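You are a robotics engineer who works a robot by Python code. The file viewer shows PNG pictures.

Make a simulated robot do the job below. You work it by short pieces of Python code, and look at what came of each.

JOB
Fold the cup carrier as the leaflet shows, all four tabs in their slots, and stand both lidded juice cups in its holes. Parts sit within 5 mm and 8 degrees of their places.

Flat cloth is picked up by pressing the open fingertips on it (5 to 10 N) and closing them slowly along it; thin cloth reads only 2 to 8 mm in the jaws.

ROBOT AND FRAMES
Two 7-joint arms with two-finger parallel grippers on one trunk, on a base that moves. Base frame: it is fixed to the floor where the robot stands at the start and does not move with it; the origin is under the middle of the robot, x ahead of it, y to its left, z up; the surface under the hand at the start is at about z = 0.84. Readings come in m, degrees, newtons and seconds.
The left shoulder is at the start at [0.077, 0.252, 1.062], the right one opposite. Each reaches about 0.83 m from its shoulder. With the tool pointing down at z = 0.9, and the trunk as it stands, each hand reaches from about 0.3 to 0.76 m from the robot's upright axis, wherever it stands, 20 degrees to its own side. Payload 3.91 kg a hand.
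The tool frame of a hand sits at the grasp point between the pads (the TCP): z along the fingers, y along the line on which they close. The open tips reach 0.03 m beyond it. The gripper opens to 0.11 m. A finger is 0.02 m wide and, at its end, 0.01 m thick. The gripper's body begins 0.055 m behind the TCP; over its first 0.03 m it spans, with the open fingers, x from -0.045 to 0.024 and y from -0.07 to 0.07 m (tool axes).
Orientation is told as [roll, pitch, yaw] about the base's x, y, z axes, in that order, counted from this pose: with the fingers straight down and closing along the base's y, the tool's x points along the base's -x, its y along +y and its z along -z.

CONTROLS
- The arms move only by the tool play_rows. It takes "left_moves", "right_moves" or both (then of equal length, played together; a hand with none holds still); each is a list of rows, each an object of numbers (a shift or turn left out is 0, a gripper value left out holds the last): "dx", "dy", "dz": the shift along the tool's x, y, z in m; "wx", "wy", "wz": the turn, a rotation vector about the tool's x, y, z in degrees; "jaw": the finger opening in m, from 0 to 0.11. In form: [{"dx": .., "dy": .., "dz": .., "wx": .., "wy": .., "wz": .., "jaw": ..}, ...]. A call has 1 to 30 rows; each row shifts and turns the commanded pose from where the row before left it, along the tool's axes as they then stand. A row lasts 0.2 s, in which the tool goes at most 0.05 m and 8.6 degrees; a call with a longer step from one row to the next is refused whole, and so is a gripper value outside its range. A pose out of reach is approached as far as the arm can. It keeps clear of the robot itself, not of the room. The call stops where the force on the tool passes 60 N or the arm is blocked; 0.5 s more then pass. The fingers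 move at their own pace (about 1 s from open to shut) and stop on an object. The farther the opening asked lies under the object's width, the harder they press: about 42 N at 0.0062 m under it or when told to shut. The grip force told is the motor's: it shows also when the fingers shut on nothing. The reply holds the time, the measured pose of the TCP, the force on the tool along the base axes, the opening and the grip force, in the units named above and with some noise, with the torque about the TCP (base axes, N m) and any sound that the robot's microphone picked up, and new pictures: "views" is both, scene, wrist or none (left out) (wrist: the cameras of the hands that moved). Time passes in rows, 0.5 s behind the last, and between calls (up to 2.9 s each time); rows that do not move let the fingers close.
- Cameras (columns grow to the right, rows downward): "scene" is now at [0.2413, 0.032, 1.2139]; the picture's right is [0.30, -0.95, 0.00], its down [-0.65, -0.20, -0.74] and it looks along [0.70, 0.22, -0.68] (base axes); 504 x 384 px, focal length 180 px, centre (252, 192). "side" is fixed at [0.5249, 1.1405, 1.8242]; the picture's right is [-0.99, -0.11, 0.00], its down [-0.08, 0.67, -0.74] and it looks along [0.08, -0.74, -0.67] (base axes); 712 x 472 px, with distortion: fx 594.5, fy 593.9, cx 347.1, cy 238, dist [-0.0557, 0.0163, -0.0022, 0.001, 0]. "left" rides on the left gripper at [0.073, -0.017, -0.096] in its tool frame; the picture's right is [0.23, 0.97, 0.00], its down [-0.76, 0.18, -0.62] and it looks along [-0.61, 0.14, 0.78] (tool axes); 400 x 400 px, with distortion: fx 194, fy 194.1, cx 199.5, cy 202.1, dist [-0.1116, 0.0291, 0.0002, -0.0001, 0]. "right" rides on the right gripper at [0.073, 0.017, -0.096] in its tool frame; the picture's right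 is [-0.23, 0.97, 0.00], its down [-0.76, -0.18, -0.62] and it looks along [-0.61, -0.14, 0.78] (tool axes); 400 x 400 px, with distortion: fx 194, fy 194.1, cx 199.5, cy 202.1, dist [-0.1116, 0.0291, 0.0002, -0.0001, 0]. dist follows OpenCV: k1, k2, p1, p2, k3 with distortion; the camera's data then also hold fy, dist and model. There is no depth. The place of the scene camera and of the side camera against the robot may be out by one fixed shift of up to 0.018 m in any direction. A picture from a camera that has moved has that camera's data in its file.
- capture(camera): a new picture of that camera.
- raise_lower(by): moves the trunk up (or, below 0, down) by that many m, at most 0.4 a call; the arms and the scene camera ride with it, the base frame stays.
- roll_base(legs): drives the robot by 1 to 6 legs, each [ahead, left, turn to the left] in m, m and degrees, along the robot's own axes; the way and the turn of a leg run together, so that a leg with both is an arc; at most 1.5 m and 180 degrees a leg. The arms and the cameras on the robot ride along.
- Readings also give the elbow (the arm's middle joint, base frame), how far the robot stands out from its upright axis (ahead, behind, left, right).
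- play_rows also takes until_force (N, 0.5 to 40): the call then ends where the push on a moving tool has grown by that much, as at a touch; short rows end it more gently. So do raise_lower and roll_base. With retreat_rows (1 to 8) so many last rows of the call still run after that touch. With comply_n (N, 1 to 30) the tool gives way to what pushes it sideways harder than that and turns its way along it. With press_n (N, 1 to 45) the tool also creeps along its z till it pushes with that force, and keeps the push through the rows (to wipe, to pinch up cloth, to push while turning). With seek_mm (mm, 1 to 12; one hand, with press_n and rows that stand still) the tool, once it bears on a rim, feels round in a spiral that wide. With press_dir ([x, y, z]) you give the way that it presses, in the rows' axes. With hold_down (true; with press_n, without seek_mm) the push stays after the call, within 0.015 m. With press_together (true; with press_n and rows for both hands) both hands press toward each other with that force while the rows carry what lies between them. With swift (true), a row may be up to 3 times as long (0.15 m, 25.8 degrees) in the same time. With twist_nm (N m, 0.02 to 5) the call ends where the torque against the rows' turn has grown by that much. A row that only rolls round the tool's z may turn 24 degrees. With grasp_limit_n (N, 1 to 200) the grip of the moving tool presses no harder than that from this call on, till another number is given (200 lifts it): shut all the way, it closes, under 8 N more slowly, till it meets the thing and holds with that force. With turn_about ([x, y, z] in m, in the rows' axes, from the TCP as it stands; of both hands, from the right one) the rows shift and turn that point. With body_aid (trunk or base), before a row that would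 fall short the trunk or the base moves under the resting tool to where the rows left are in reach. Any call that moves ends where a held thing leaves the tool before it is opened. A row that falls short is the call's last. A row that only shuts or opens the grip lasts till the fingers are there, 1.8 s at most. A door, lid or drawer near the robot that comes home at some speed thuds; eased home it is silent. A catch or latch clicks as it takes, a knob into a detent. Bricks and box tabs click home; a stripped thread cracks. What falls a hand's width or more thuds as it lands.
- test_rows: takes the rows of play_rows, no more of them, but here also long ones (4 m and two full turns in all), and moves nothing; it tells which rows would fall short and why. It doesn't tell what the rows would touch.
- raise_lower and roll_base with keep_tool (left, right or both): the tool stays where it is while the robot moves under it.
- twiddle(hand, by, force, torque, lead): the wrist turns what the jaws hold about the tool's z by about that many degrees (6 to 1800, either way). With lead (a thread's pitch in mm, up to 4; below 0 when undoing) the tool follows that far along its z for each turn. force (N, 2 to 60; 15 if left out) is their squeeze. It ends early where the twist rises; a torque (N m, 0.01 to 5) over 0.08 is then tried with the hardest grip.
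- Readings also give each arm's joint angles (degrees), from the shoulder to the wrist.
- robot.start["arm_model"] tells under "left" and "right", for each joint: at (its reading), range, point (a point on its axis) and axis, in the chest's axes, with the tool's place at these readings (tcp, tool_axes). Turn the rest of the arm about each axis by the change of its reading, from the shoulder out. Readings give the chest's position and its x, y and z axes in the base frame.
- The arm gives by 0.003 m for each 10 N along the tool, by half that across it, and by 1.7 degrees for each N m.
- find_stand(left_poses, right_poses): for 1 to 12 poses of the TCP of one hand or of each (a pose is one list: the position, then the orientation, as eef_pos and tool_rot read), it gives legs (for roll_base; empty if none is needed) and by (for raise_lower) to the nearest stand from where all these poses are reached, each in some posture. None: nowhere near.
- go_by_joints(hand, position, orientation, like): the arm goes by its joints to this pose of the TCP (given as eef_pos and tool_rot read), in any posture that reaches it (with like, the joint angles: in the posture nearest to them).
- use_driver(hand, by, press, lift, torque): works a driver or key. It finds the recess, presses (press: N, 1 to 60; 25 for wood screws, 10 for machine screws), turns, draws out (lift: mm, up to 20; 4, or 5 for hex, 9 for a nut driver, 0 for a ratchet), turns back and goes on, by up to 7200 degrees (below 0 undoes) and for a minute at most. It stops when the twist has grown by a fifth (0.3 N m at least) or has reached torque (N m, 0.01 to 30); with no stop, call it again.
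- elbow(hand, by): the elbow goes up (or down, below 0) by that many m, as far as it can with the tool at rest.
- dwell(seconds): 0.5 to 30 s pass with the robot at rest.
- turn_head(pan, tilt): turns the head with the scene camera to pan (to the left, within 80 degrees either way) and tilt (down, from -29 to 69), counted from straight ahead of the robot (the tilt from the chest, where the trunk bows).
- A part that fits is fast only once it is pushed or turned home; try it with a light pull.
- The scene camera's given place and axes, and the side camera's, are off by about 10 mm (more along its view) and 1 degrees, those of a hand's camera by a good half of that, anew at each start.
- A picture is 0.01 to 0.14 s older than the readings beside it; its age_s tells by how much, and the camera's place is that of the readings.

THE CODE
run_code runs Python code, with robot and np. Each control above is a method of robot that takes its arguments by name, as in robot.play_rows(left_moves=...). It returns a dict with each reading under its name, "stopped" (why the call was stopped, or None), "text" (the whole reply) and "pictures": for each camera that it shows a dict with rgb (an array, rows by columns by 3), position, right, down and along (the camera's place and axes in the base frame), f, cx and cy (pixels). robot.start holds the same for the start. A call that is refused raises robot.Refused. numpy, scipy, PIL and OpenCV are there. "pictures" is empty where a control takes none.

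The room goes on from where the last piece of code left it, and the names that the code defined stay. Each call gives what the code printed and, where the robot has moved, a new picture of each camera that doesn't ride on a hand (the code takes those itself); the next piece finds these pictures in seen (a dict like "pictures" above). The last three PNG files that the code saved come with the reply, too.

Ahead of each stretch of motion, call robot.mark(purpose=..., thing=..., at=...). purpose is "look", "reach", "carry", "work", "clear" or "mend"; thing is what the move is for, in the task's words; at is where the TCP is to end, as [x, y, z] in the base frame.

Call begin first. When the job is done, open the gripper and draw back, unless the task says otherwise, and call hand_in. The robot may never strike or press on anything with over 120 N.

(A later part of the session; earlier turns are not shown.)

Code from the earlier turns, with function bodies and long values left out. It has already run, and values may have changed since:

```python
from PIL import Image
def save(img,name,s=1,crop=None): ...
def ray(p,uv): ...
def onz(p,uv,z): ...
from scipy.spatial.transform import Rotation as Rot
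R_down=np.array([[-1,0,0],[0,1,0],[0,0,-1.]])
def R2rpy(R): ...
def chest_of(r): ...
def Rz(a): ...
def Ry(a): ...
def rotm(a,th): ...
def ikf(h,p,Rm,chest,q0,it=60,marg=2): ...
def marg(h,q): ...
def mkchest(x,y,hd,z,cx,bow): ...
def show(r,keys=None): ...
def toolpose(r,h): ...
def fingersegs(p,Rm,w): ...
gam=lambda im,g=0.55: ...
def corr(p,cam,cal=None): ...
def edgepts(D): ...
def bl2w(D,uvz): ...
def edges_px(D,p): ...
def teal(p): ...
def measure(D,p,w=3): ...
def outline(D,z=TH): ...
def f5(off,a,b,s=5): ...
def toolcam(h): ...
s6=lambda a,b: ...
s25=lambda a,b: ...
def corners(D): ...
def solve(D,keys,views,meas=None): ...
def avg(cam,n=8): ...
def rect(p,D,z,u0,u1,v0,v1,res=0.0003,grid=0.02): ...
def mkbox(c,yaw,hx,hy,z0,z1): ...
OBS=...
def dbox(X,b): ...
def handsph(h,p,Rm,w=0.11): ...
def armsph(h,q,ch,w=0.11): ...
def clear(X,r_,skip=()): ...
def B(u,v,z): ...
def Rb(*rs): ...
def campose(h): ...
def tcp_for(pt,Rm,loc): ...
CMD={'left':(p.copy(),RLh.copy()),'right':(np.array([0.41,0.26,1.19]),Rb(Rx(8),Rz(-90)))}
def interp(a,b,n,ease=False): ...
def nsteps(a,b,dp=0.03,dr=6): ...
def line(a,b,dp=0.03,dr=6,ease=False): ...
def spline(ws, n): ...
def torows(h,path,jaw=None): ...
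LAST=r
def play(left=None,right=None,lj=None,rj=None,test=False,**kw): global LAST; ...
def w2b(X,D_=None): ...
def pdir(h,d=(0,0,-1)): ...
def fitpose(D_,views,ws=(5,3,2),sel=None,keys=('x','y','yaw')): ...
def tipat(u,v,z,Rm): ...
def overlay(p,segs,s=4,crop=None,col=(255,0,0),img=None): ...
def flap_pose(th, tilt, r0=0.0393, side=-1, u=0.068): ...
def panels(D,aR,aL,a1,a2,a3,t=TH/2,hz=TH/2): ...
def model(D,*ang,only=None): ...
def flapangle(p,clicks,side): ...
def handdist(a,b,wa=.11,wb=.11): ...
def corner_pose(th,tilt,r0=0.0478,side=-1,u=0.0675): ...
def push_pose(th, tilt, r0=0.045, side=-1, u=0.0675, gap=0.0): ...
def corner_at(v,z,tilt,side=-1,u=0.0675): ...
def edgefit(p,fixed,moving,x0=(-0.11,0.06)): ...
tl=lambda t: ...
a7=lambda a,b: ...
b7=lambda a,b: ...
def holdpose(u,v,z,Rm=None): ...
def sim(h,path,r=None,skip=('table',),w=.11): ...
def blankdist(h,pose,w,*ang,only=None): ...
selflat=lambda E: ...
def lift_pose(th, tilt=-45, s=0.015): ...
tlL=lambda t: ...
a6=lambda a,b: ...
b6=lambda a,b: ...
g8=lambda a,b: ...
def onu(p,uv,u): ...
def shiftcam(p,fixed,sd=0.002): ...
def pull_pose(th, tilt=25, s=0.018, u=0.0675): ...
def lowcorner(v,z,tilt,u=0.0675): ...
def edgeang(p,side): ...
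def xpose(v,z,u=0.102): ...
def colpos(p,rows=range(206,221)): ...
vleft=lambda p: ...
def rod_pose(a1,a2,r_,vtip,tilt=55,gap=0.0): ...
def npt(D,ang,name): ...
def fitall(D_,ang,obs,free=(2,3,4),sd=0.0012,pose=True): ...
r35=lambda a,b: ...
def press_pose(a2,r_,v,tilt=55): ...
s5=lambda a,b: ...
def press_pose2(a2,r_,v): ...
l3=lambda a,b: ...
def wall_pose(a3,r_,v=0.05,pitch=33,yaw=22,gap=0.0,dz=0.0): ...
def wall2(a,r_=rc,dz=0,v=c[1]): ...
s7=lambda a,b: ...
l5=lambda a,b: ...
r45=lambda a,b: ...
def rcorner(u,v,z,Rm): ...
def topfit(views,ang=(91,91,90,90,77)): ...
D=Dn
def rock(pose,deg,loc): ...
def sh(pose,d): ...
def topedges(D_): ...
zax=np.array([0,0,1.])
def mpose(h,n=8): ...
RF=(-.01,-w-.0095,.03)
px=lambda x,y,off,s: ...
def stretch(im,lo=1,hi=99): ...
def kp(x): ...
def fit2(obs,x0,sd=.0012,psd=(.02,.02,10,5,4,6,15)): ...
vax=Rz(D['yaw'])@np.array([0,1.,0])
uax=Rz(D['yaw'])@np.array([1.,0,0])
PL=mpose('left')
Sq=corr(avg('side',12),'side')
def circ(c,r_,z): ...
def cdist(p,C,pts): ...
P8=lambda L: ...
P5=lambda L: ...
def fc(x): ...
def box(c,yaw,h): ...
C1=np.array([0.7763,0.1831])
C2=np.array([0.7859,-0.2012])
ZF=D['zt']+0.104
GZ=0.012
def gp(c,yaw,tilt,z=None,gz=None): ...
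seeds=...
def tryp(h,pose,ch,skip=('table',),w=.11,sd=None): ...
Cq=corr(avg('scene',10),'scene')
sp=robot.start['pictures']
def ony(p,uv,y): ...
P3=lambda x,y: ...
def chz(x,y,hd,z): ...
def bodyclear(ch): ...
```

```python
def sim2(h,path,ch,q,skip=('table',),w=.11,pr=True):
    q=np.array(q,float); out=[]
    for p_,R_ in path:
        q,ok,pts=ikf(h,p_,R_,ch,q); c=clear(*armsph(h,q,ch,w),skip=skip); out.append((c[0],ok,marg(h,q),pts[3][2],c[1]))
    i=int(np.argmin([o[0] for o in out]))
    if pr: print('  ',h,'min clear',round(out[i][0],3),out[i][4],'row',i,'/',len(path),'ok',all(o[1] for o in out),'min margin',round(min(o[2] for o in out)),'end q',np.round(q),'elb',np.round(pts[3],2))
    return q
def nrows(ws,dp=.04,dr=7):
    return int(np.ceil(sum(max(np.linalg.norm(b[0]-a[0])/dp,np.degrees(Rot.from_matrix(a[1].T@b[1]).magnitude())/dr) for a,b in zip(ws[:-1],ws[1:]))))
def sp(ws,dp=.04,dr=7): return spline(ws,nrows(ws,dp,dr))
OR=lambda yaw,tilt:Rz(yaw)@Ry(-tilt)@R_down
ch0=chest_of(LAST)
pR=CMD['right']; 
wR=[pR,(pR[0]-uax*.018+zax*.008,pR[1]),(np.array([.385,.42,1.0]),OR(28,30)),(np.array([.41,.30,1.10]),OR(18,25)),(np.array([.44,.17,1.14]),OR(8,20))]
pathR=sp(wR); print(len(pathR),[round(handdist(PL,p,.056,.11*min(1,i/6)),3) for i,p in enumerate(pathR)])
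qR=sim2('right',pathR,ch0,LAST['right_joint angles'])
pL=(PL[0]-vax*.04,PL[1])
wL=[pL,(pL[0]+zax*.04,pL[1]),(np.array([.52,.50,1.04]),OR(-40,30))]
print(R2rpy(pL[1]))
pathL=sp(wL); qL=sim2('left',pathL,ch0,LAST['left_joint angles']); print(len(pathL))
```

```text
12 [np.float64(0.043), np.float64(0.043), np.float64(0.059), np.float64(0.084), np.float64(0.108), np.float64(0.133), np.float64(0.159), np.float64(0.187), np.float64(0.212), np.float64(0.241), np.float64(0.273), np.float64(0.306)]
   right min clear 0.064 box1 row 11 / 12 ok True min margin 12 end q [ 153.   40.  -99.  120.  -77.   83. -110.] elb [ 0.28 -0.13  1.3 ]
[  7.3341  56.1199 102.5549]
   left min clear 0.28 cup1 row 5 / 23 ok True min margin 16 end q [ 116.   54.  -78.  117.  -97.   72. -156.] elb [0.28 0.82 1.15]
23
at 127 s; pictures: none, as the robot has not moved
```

```python
ORf=lambda yaw,tilt:OR(yaw,tilt)@Rz(180)
def gpose(c,Rm,z=None): return (np.r_[c[:2],ZF if z is None else z]-Rm[:,2]*GZ,Rm)
wL=[pL,(pL[0]+zax*.04,pL[1]),(np.array([.52,.50,1.02]),ORf(-60,40))]
pathL=sp(wL); qL=sim2('left',pathL,ch0,LAST['left_joint angles']); print(len(pathL))
Dp=dict(D); o=B(0,-.04,0); Dp.update(x=o[0],y=o[1]); HR=bl2w(Dp,[.068,-.0528,0]); HL=bl2w(Dp,[.068,.0528,0]); print(HR,HL)
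def ride(pose,chA,chB,dz,dxy): return (pose[0]+np.r_[dxy,dz],pose[1])
for (x0,y0,zc) in ((.10,.14,1.24),(.11,.10,1.24),(.12,.12,1.25),(.10,.06,1.24)):
    ch=chz(x0,y0,-.7,zc); dz=zc-1.1524; dxy=np.array([x0,y0-.3123]); print(x0,y0,zc,'body',bodyclear(ch))
    a=ride(wR[-1],0,0,dz,dxy); b=ride(wL[-1],0,0,dz,dxy)
    for yawR,tR in ((5,20),):
        g=gpose(C2,OR(yawR,tR)); up=lambda g,d,bk=0:(g[0]+zax*d-g[1][:,2]*bk,g[1])
        p1=sp([a,up(g,.11,.06),up(g,.04,.02),g]); q1=sim2('right',p1,ch,qR,skip=('table','cup2'))
        e=gpose(HR,OR(65,20),ZF+.003)
        p2=sp([g,up(g,.10),(np.array([.75,-.10,1.19]),OR(15,22)),(np.array([.66,.10,1.18]),OR(40,20)),up(e,.11),up(e,.05),e]); q2=sim2('right',p2,ch,q1,skip=('table','cup2','cup1'),w=.088)
    g=gpose(C1,ORf(-35,25))
    p1=sp([b,up(g,.07,.05),up(g,.03,.02),g]); q1=sim2('left',p1,ch,qL,skip=('table','cup1'))
    e=gpose(HL,ORf(-55,25),ZF+.003)
    p2=sp([g,up(g,.07),up(e,.11),up(e,.05),e]); q2=sim2('left',p2,ch,q1,skip=('table','cup1'),w=.088)
```

```text
left min clear 0.289 cup1 row 0 / 6 ok True min margin 29 end q [119.  60. -90. 114. -83.  52.  -7.] elb [0.26 0.84 1.15]
6
[0.5239 0.3116 0.8385] [0.5047 0.4155 0.8385]
0.1 0.14 1.24 body (np.float64(0.08199810529378625), 'box1')
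   right min clear 0.038 leaf row 12 / 13 ok True min margin 11 end q [ 109.   35. -111.   58.  -86.   53. -161.] elb [ 0.43 -0.28  1.22]
   right min clear 0.046 box2 row 0 / 22 ok True min margin 9 end q [ 114.   -9. -112.   85.  -95.   51. -148.] elb [ 0.47 -0.04  1.25]
   left min clear 0.041 wall row 7 / 8 ok True min margin 35 end q [ 104.   12. -102.   59.  -94.   52.   15.] elb [0.48 0.43 1.2 ]
   left min clear 0.041 wall row 0 / 14 ok True min margin 13 end q [ 110.   76. -112.  128. -103.   48.   -1.] elb [0.26 0.71 1.22]
0.11 0.1 1.24 body (np.float64(0.0724908111090518), 'box1')
   right min clear 0.041 box2 row 11 / 12 ok True min margin 20 end q [ 110.   34. -112.   64.  -89.   53. -152.] elb [ 0.45 -0.32  1.23]
   right min clear 0.046 box2 row 0 / 22 ok True min margin 7 end q [ 113.  -16. -111.   78.  -93.   51. -149.] elb [ 0.47 -0.04  1.24]
   left min clear 0.041 wall row 7 / 8 ok True min margin 41 end q [ 105.   20. -103.   66.  -95.   51.   16.] elb [0.48 0.43 1.2 ]
   left min clear 0.041 wall row 0 / 14 ok True min margin 14 end q [ 110.   83. -112.  127.  -98.   49.  -11.] elb [0.23 0.68 1.22]
0.12 0.12 1.25 body (np.float64(0.06540428647012643), 'box1')
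   right min clear 0.041 box2 row 11 / 12 ok True min margin 19 end q [ 109.   36. -113.   66.  -89.   51. -153.] elb [ 0.45 -0.31  1.23]
   right min clear 0.046 box2 row 0 / 22 ok True min margin 10 end q [ 112.  -13. -113.   84.  -96.   50. -145.] elb [ 0.48 -0.04  1.25]
   left min clear 0.041 wall row 7 / 8 ok True min margin 40 end q [ 104.   18. -104.   67.  -97.   50.   19.] elb [0.49 0.44 1.21]
   left min clear 0.041 wall row 0 / 14 ok True min margin 10 end q [ 109.   81. -114.  129. -104.   47.   -4.] elb [0.25 0.69 1.23]
0.1 0.06 1.24 body (np.float64(0.07863400536448631), 'box1')
   right min clear 0.041 box2 row 11 / 12 ok True min margin 22 end q [ 110.   28. -112.   61.  -89.   54. -150.] elb [ 0.45 -0.33  1.23]
   right min clear 0.03 leaf row 21 / 22 ok True min margin 2 end q [ 103.  -21. -102.   65.  -99.   60. -156.] elb [ 0.44 -0.05  1.2 ]
   left min clear 0.041 wall row 7 / 8 ok True min margin 42 end q [ 105.   23. -102.   65.  -92.   51.   10.] elb [0.47 0.41 1.2 ]
   left min clear 0.041 wall row 0 / 14 ok True min margin 19 end q [ 110.   86. -110.  121.  -91.   50.  -22.] elb [0.21 0.64 1.22]
at 127 s; pictures: none, as the robot has not moved
```

```python
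pR=CMD['right']
W1=(np.array([.365,.425,.955]),OR(24,30))
pathR=spline([pR,(pR[0]-uax*.014+zax*.003,pR[1]),W1],5)
print([round(handdist(PL,p,.056,.11),3) for p in pathR]); sim('right',pathR)
robot.mark(purpose='clear',thing='cup carrier front wall',at=[float(x) for x in W1[0]])
r=play(right=pathR,rj={2:0.11})
print(r['left_force'],r['left_torque'])
Rq=corr(avg('right',10),'right'); Lq=corr(avg('left',10),'left')
save(gam(Rq['rgb']),'b.png',3)
save(gam(Lq['rgb']),'a.png',4,(100,0,340,260))
```

```text
[np.float64(0.056), np.float64(0.067), np.float64(0.076), np.float64(0.079), np.float64(0.081)]
right min clear 0.075 box1 row 0 all ok True min margin 11 end q [ 136.   -6. -107.  116. -112.   69.  -75.] elb [0.37 0.12 1.25]
right at [0.3656 0.4233 0.9555] err mm [ 0.6 -1.7  0.5] rot [ 0.6 -0.5 -0.2] F [0.9, 0.2, 1.1] T [0.02, -0.04, -0.03] w 0.11 0.0 elb [0.3739, 0.1198, 1.2395] q [135.1, -5.3, -107.2, 116.1, -113.0, 69.6, -74.7]
  | left_still pressing with: 27
  | right joints allow a turn about the tool's z of: [280.0, -70.0]
[0.1, 0.2, 26.0] [-0.39, -0.87, 0.08]
at 128 s; pictures: scene, side, b.png, a.png
```

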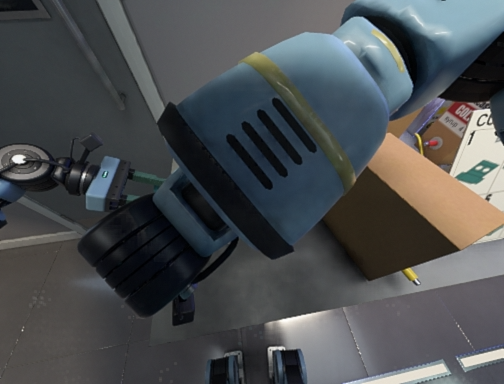

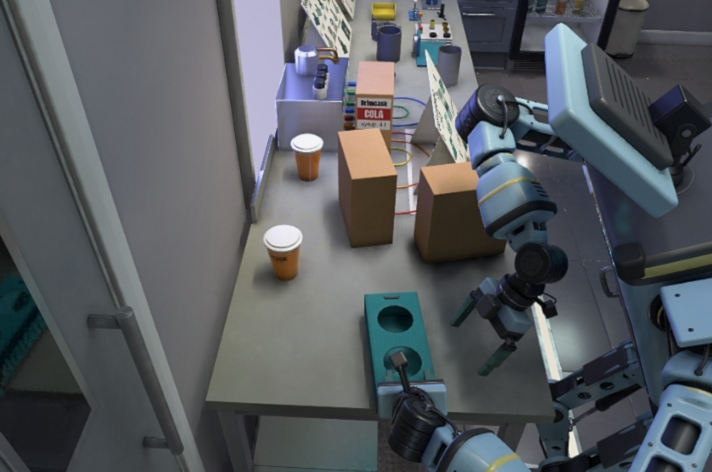

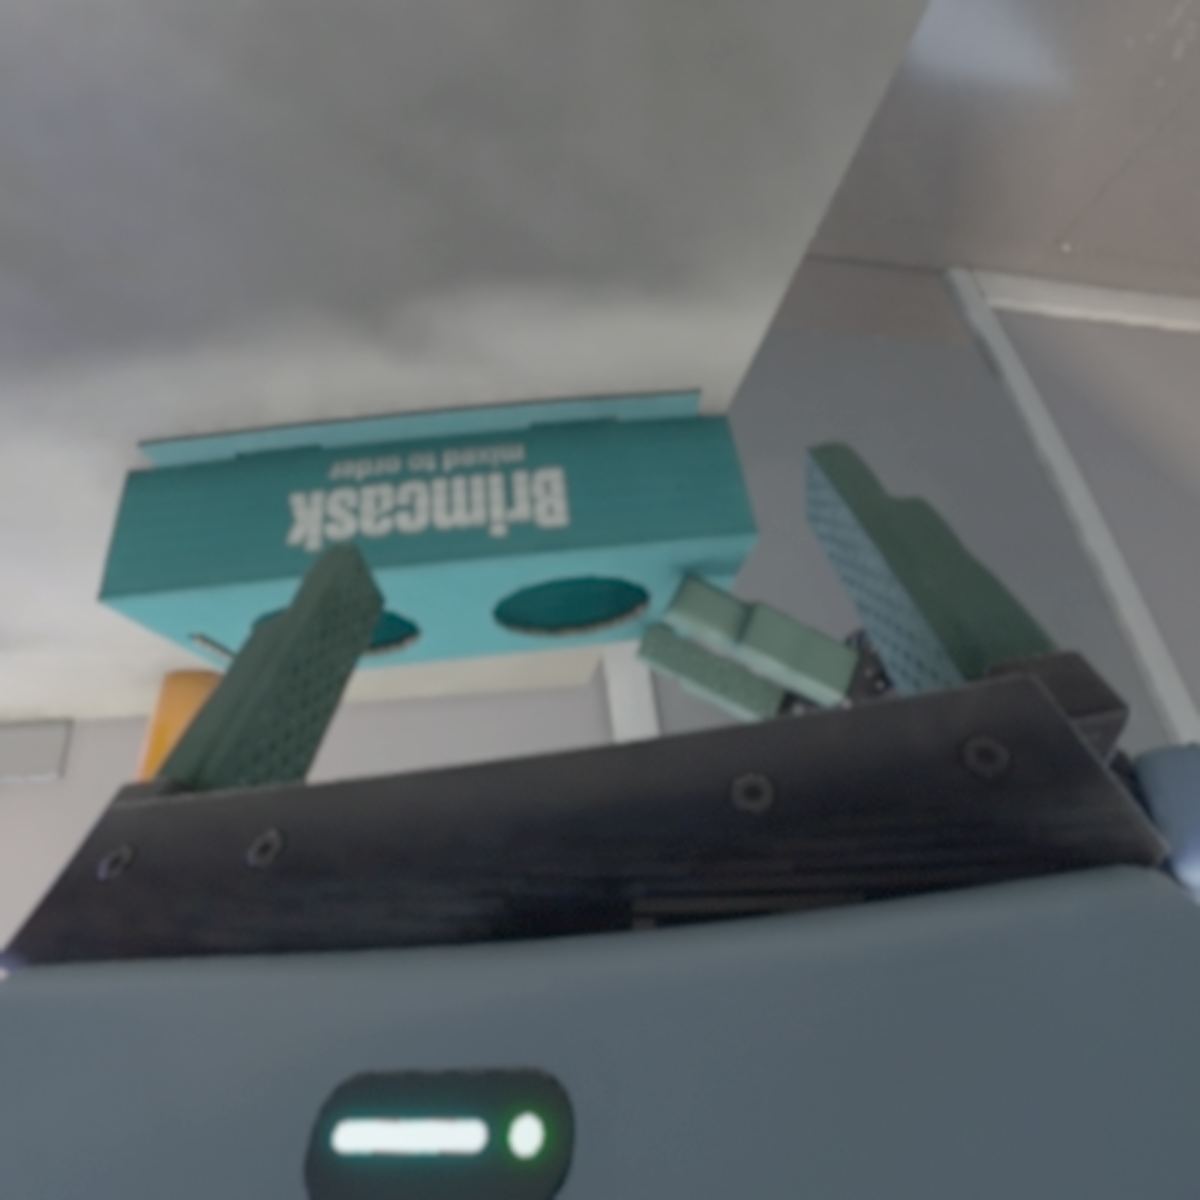

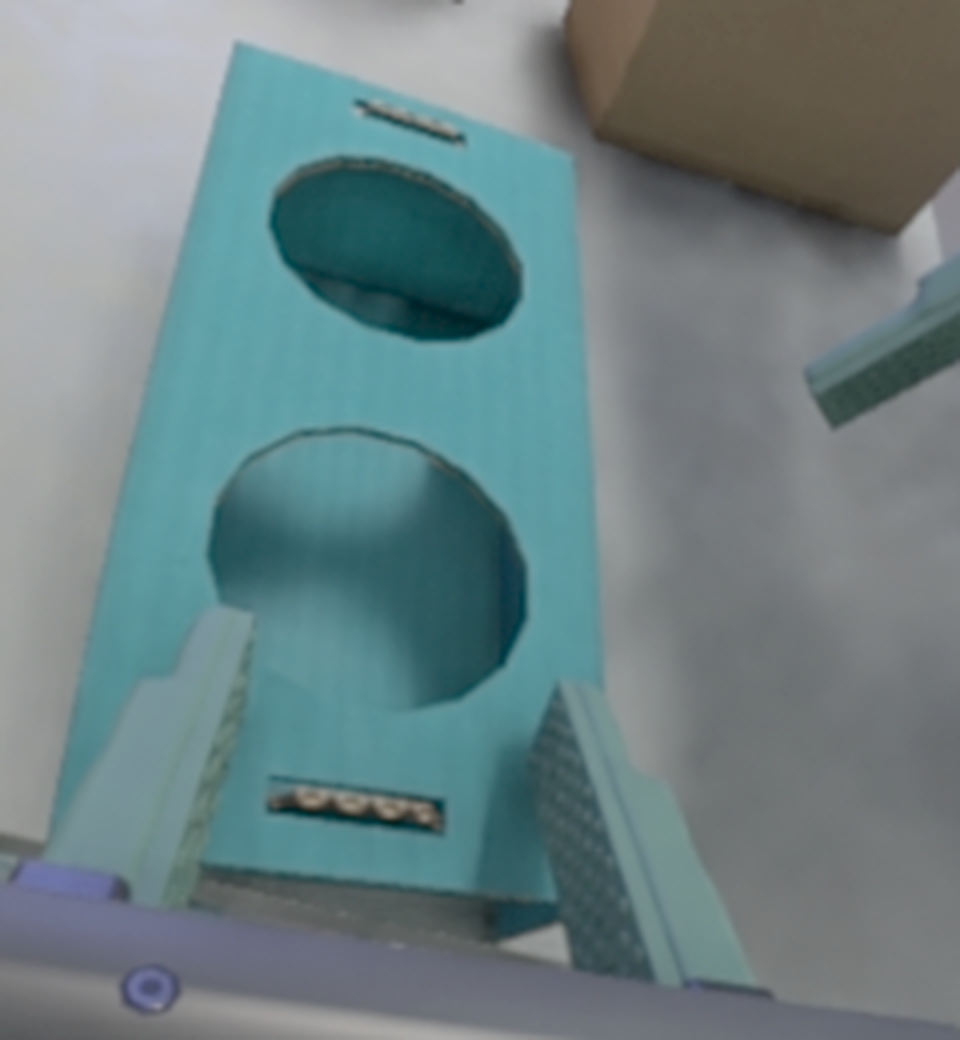

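```python
p0=CMD['left']
path=[rock(p0,a,RF) for a in (-2,-4,-5.8)]
p1=path[-1]
path+=[sh(p1,-vax*d) for d in (.006,.017,.029,.039,.044)]
robot.mark(purpose='work',thing='cup carrier (slide it in from the table edge)',at=[float(x) for x in path[-1][0]])
r=play(left=path,press_n=6,press_dir=pdir('left'))
Rq=corr(avg('right',10),'right'); Lq=corr(avg('left',10),'left')
save(gam(Rq['rgb']),'b.png',4,(0,90,300,260))
save(gam(Lq['rgb']),'a.png',4,(100,0,340,260))
```

```text
left at [0.4879 0.4701 0.926 ] err mm [-0.2  0.3  0.7] rot [ 1.   1.6 -0.3] F [0.2, 2.6, 6.9] T [-0.06, -0.27, 0.09] w 0.0565 0.0 elb [0.2502, 0.834, 1.0755] q [94.7, 59.3, -81.8, 107.8, -59.2, 42.7, -57.0]
  | left joints allow a turn about the tool's z of: [120.0, -280.0]
at 130 s; pictures: scene, side, b.png, a.png
```

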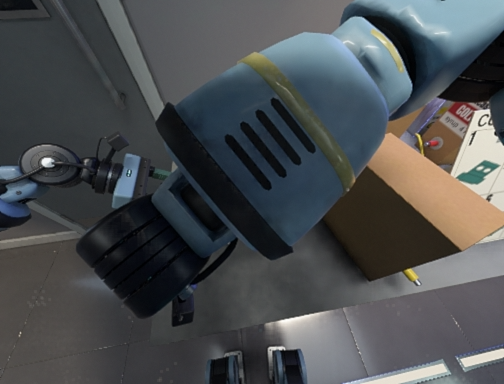

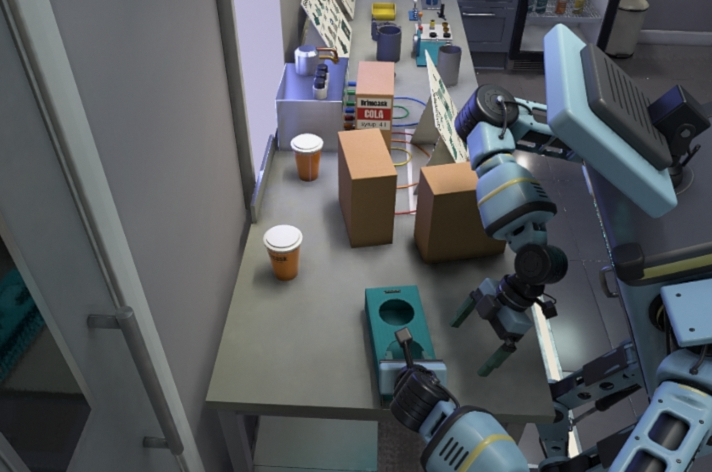

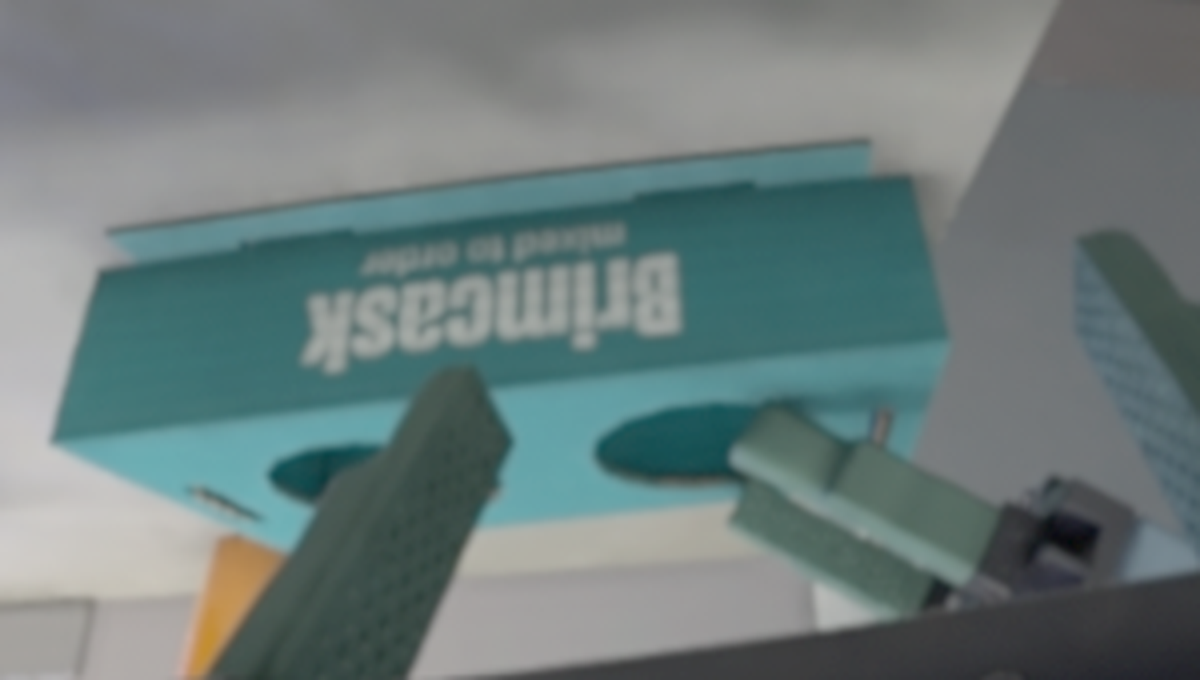

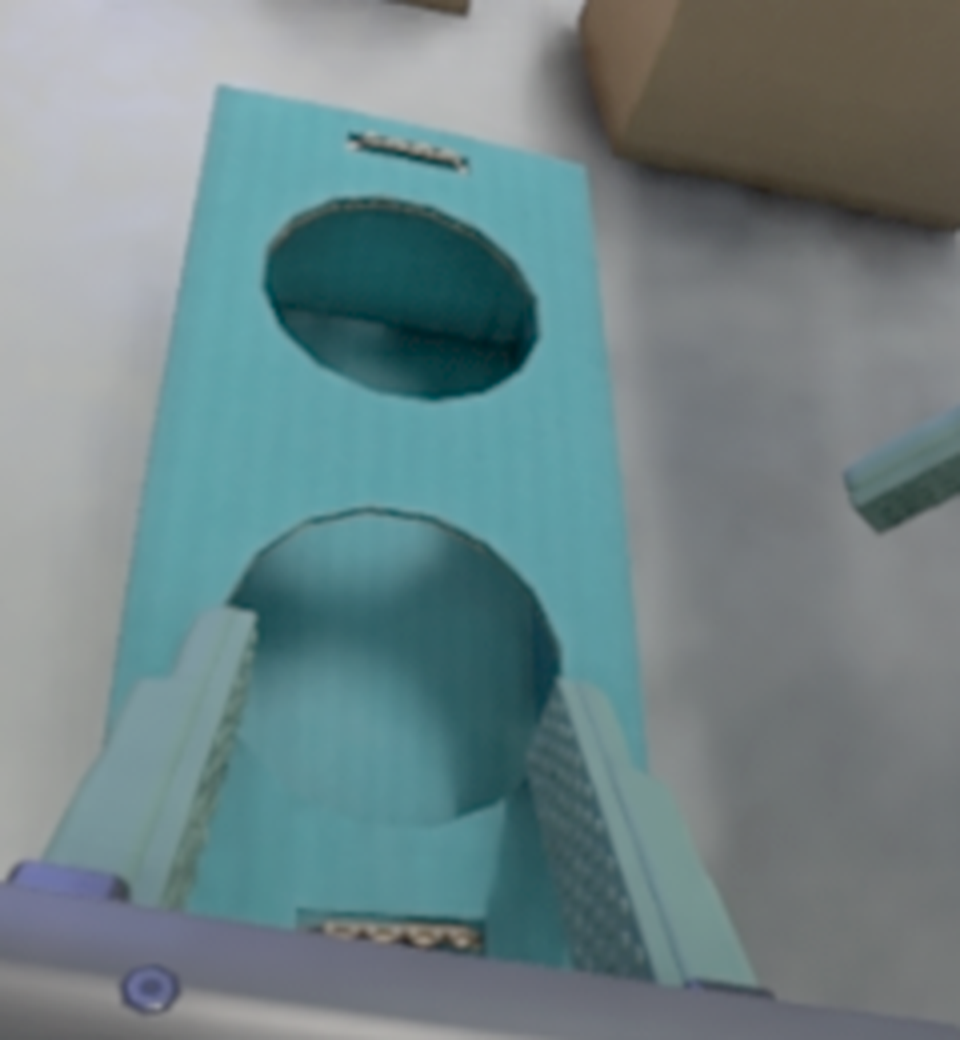

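```python
pL=CMD['left']; pR=CMD['right']
WL=(np.array([.515,.50,1.02]),ORf(-52,35)); WR=(np.array([.44,.17,1.14]),OR(8,20))
pathL=[sh(pL,zax*.005),sh(pL,zax*.014+vax*.002)]; pathL+=spline([pathL[-1],(pL[0]+zax*.05+vax*.012,interp(pL,WL,3)[0][1]),WL],7)
pathR=spline([pR,(np.array([.385,.35,1.05]),OR(20,27)),(np.array([.415,.26,1.115]),OR(14,23)),WR],9)
sim('left',pathL); sim('right',pathR); print([round(handdist(a,b),3) for a,b in zip(pathL,pathR)])
robot.mark(purpose='clear',thing='cup carrier',at=[float(x) for x in WL[0]])
r=play(left=pathL,right=pathR,lj={4:0.11})
Rq=corr(avg('right',10),'right'); Lq=corr(avg('left',10),'left'); Sq=corr(avg('side',10),'side'); Cq=corr(avg('scene',10),'scene')
save(gam(Rq['rgb']),'b.png',2.5)
save(gam(Lq['rgb']),'a.png',3)
save(gam(Cq['rgb']),'c.png',2.4)
```

```text
left min clear 0.285 cup1 row 0 all ok True min margin 25 end q [121.  59. -90. 117. -91.  58.   8.] elb [0.26 0.83 1.16]
right min clear 0.064 box1 row 7 all ok True min margin 19 end q [ 151.   41.  -96.  120.  -78.   85. -110.] elb [ 0.29 -0.13  1.3 ]
[np.float64(0.055), np.float64(0.067), np.float64(0.078), np.float64(0.094), np.float64(0.117), np.float64(0.143), np.float64(0.17), np.float64(0.2), np.float64(0.233)]
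left at [0.5162 0.4984 1.0188] err mm [ 1.2 -1.6 -1.2] rot [ 0.1  0.8 -0.2] F [0.3, 0.1, -0.3] T [-0.02, 0.03, -0.03] w 0.1097 0.0 elb [0.2684, 0.8322, 1.1576] q [118.5, 57.9, -88.2, 116.4, -90.9, 58.8, 8.2]
right at [0.4394 0.1682 1.1375] err mm [-0.6 -1.8 -2.5] rot [ 0.3 -0.5  0.2] F [-0.2, 0.8, -1.0] T [0.0, 0.0, -0.01] w 0.11 0.1 elb [0.2833, -0.1369, 1.2982] q [150.0, 41.1, -96.7, 121.0, -79.2, 83.6, -108.8]
  | left joints allow a turn about the tool's z of: [180.0, -160.0]
  | right joints allow a turn about the tool's z of: [280.0, -60.0]
at 133 s; pictures: scene, side, b.png, a.png, c.png
```

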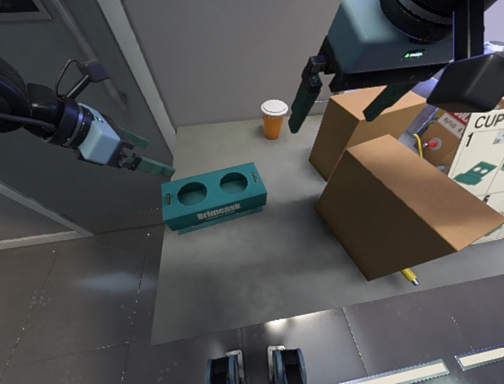

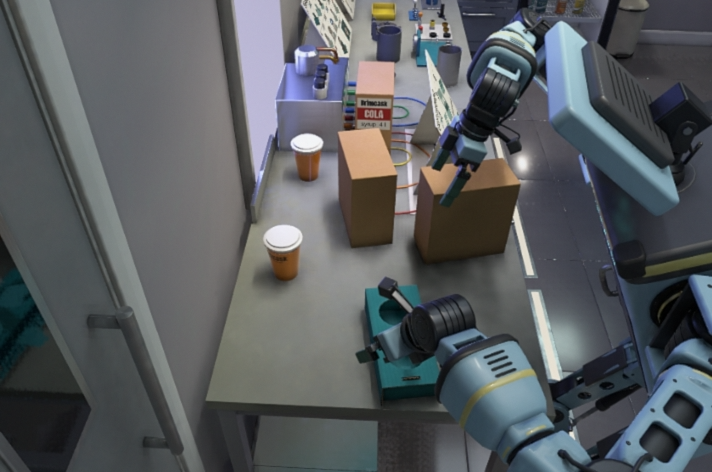

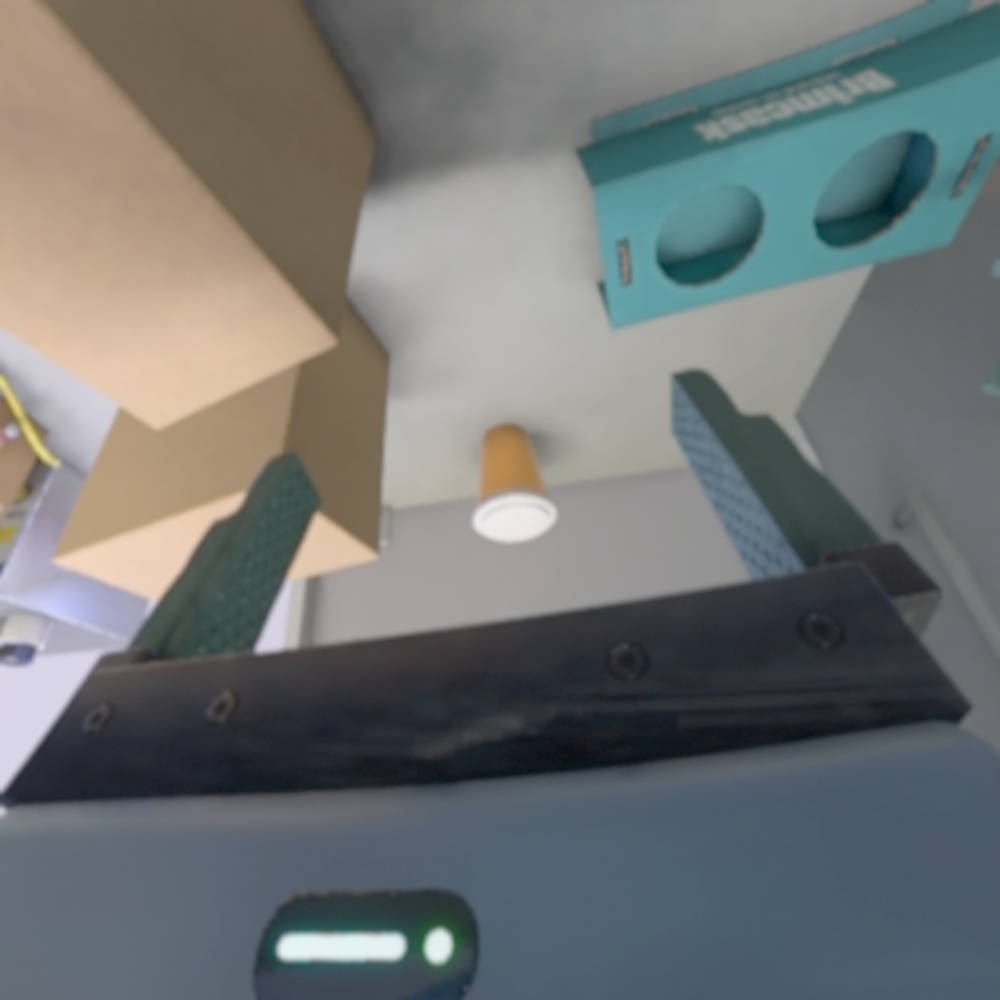

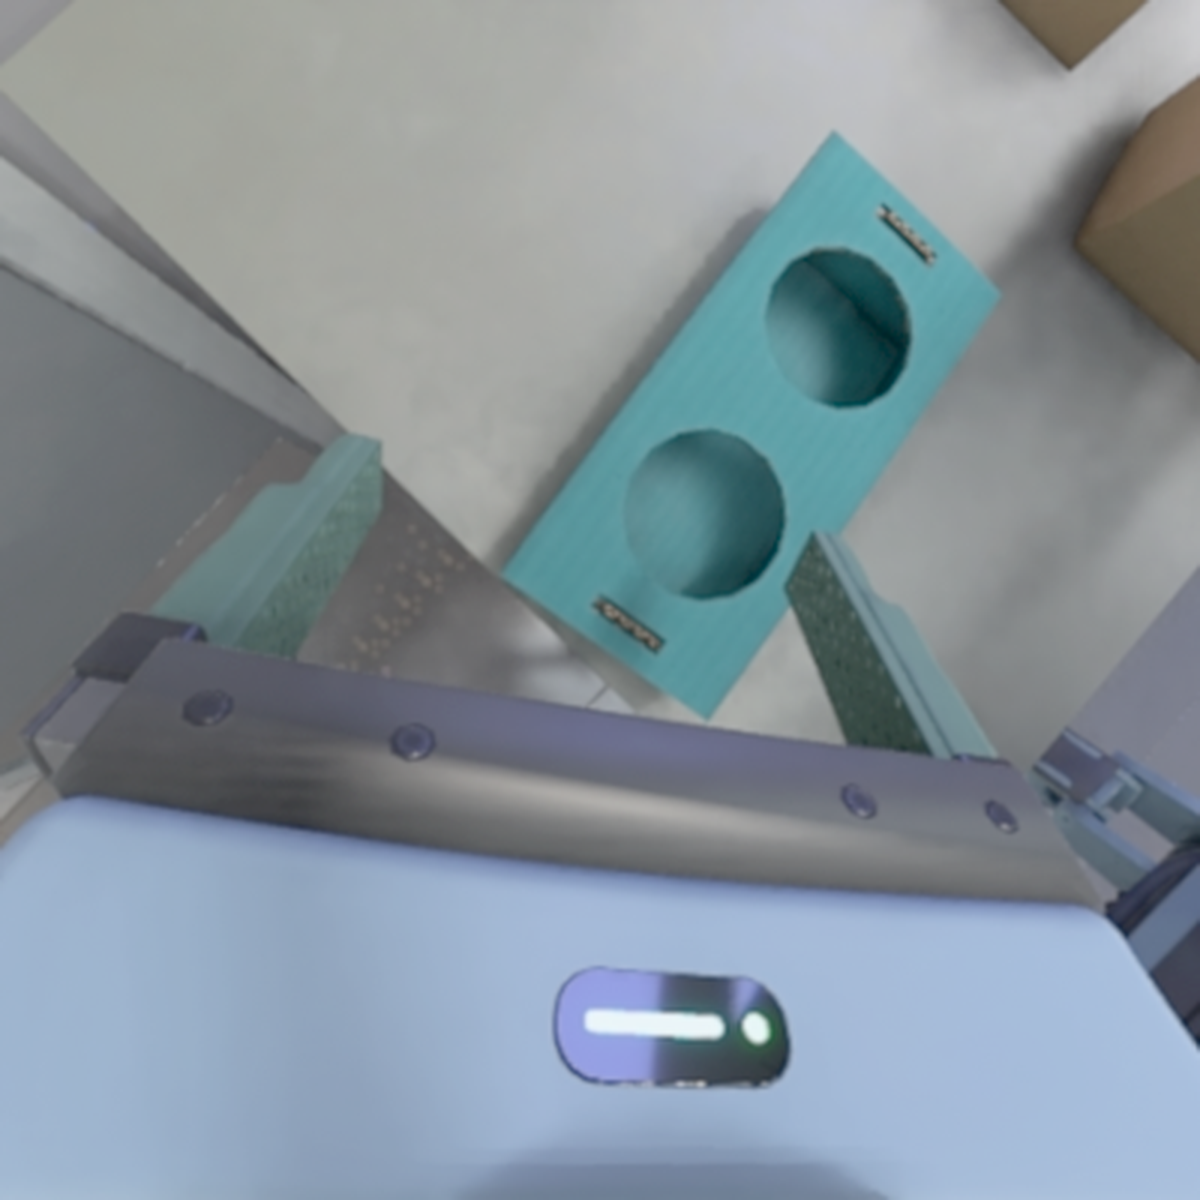

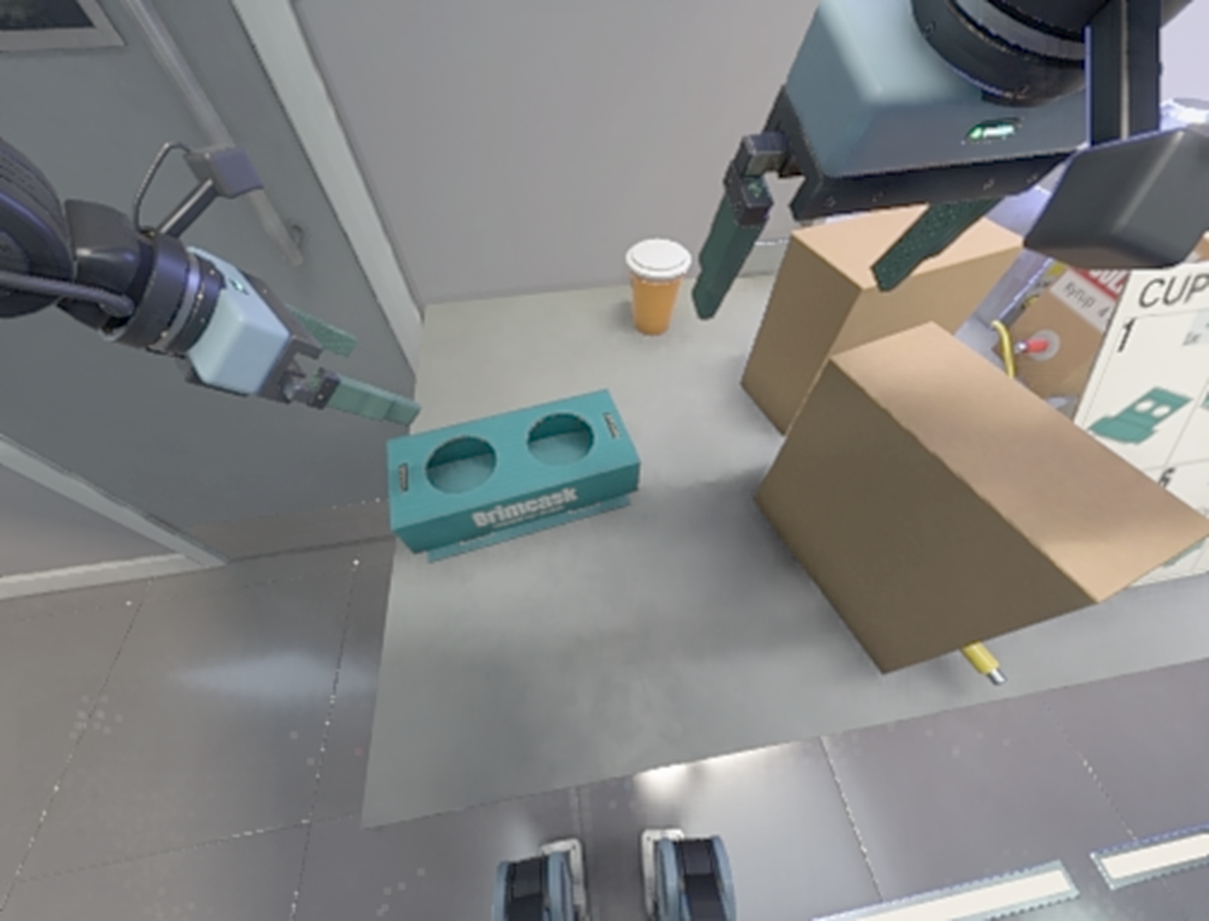

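```python
f=lambda x,y,s:px(x,y,(0,0),s)
obsL={'rearR':f(835,129,3),'frontR':f(1003,294,3),'frontL':f(708,721,3),'rearL':f(502,577,3)}
obsR={'rearR':f(615,328,2.5),'frontR':f(595,185,2.5),'wlowR':f(578,150,2.5),'lipTR':f(593,120,2.5),'rearL':f(951,245,2.5)}
obsC={'rearL':f(388,440,2.4),'rearR':f(609,390,2.4),'frontR':f(641,461,2.4),'frontL':f(392,530,2.4),'wlowL':f(415,553,2.4),'wlowR':f(638,489,2.4)}
xf=fit2([(Lq,obsL),(Rq,obsR),(Cq,obsC)],(.44,.367,11,0,90,90,90),psd=(.02,.02,10,.1,4,6,15),sd=.0015)
D.update(x=float(xf[0]),y=float(xf[1]),yaw=float(xf[2]))
vax=Rz(D['yaw'])@np.array([0,1.,0]); uax=Rz(D['yaw'])@np.array([1.,0,0])
def cupm(c,z0=0): return [circ(c,.0282,z0)[::8],circ(c,.0441,z0+.1068)[::8],circ(c,.0369,z0+.1143)[::8]]
M=model(D,90,90,*xf[4:7],only=('top','front','base'))
Image.fromarray(overlay(Lq,M,s=4,crop=(140,30,350,250),img=gam(Lq['rgb']))).save('a.png')
Image.fromarray(overlay(Rq,M+cupm(C1),s=5,crop=(170,0,400,230),img=gam(Rq['rgb']))).save('b.png')
Image.fromarray(overlay(Cq,M+cupm(C1),s=7,crop=(150,90,300,240),img=gam(Cq['rgb']))).save('c.png')
print(B(.1218,.1117,0))
```

```text
x [ 0.4379  0.3671 12.3529 -0.0009 89.267  91.2805 93.3897] sd [0.0012 0.0009 0.1076 0.0999 0.8654 1.0526 0.8217] res [ 0.3  0.1 -0.2  0.   0.   0.4  0.1 -0.5 -0.3  0.4  0.2  0.2 -0.   0.   0.1  0.  -0.  -0.6 -0.1  0.2 -0.3 -0.7  0.2  0.3  0.  -0.3 -0.1 -0.1 -0.3  0.3]
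{'tabL': array([ 0.0153,  0.06  , -0.0005]), 'wtopL': array([0.0111, 0.1243, 0.0603]), 'rearL': array([0.1226, 0.1243, 0.063 ])}
[0.533  0.5022 0.8385]
at 133 s; pictures: a.png, b.png, c.png
```

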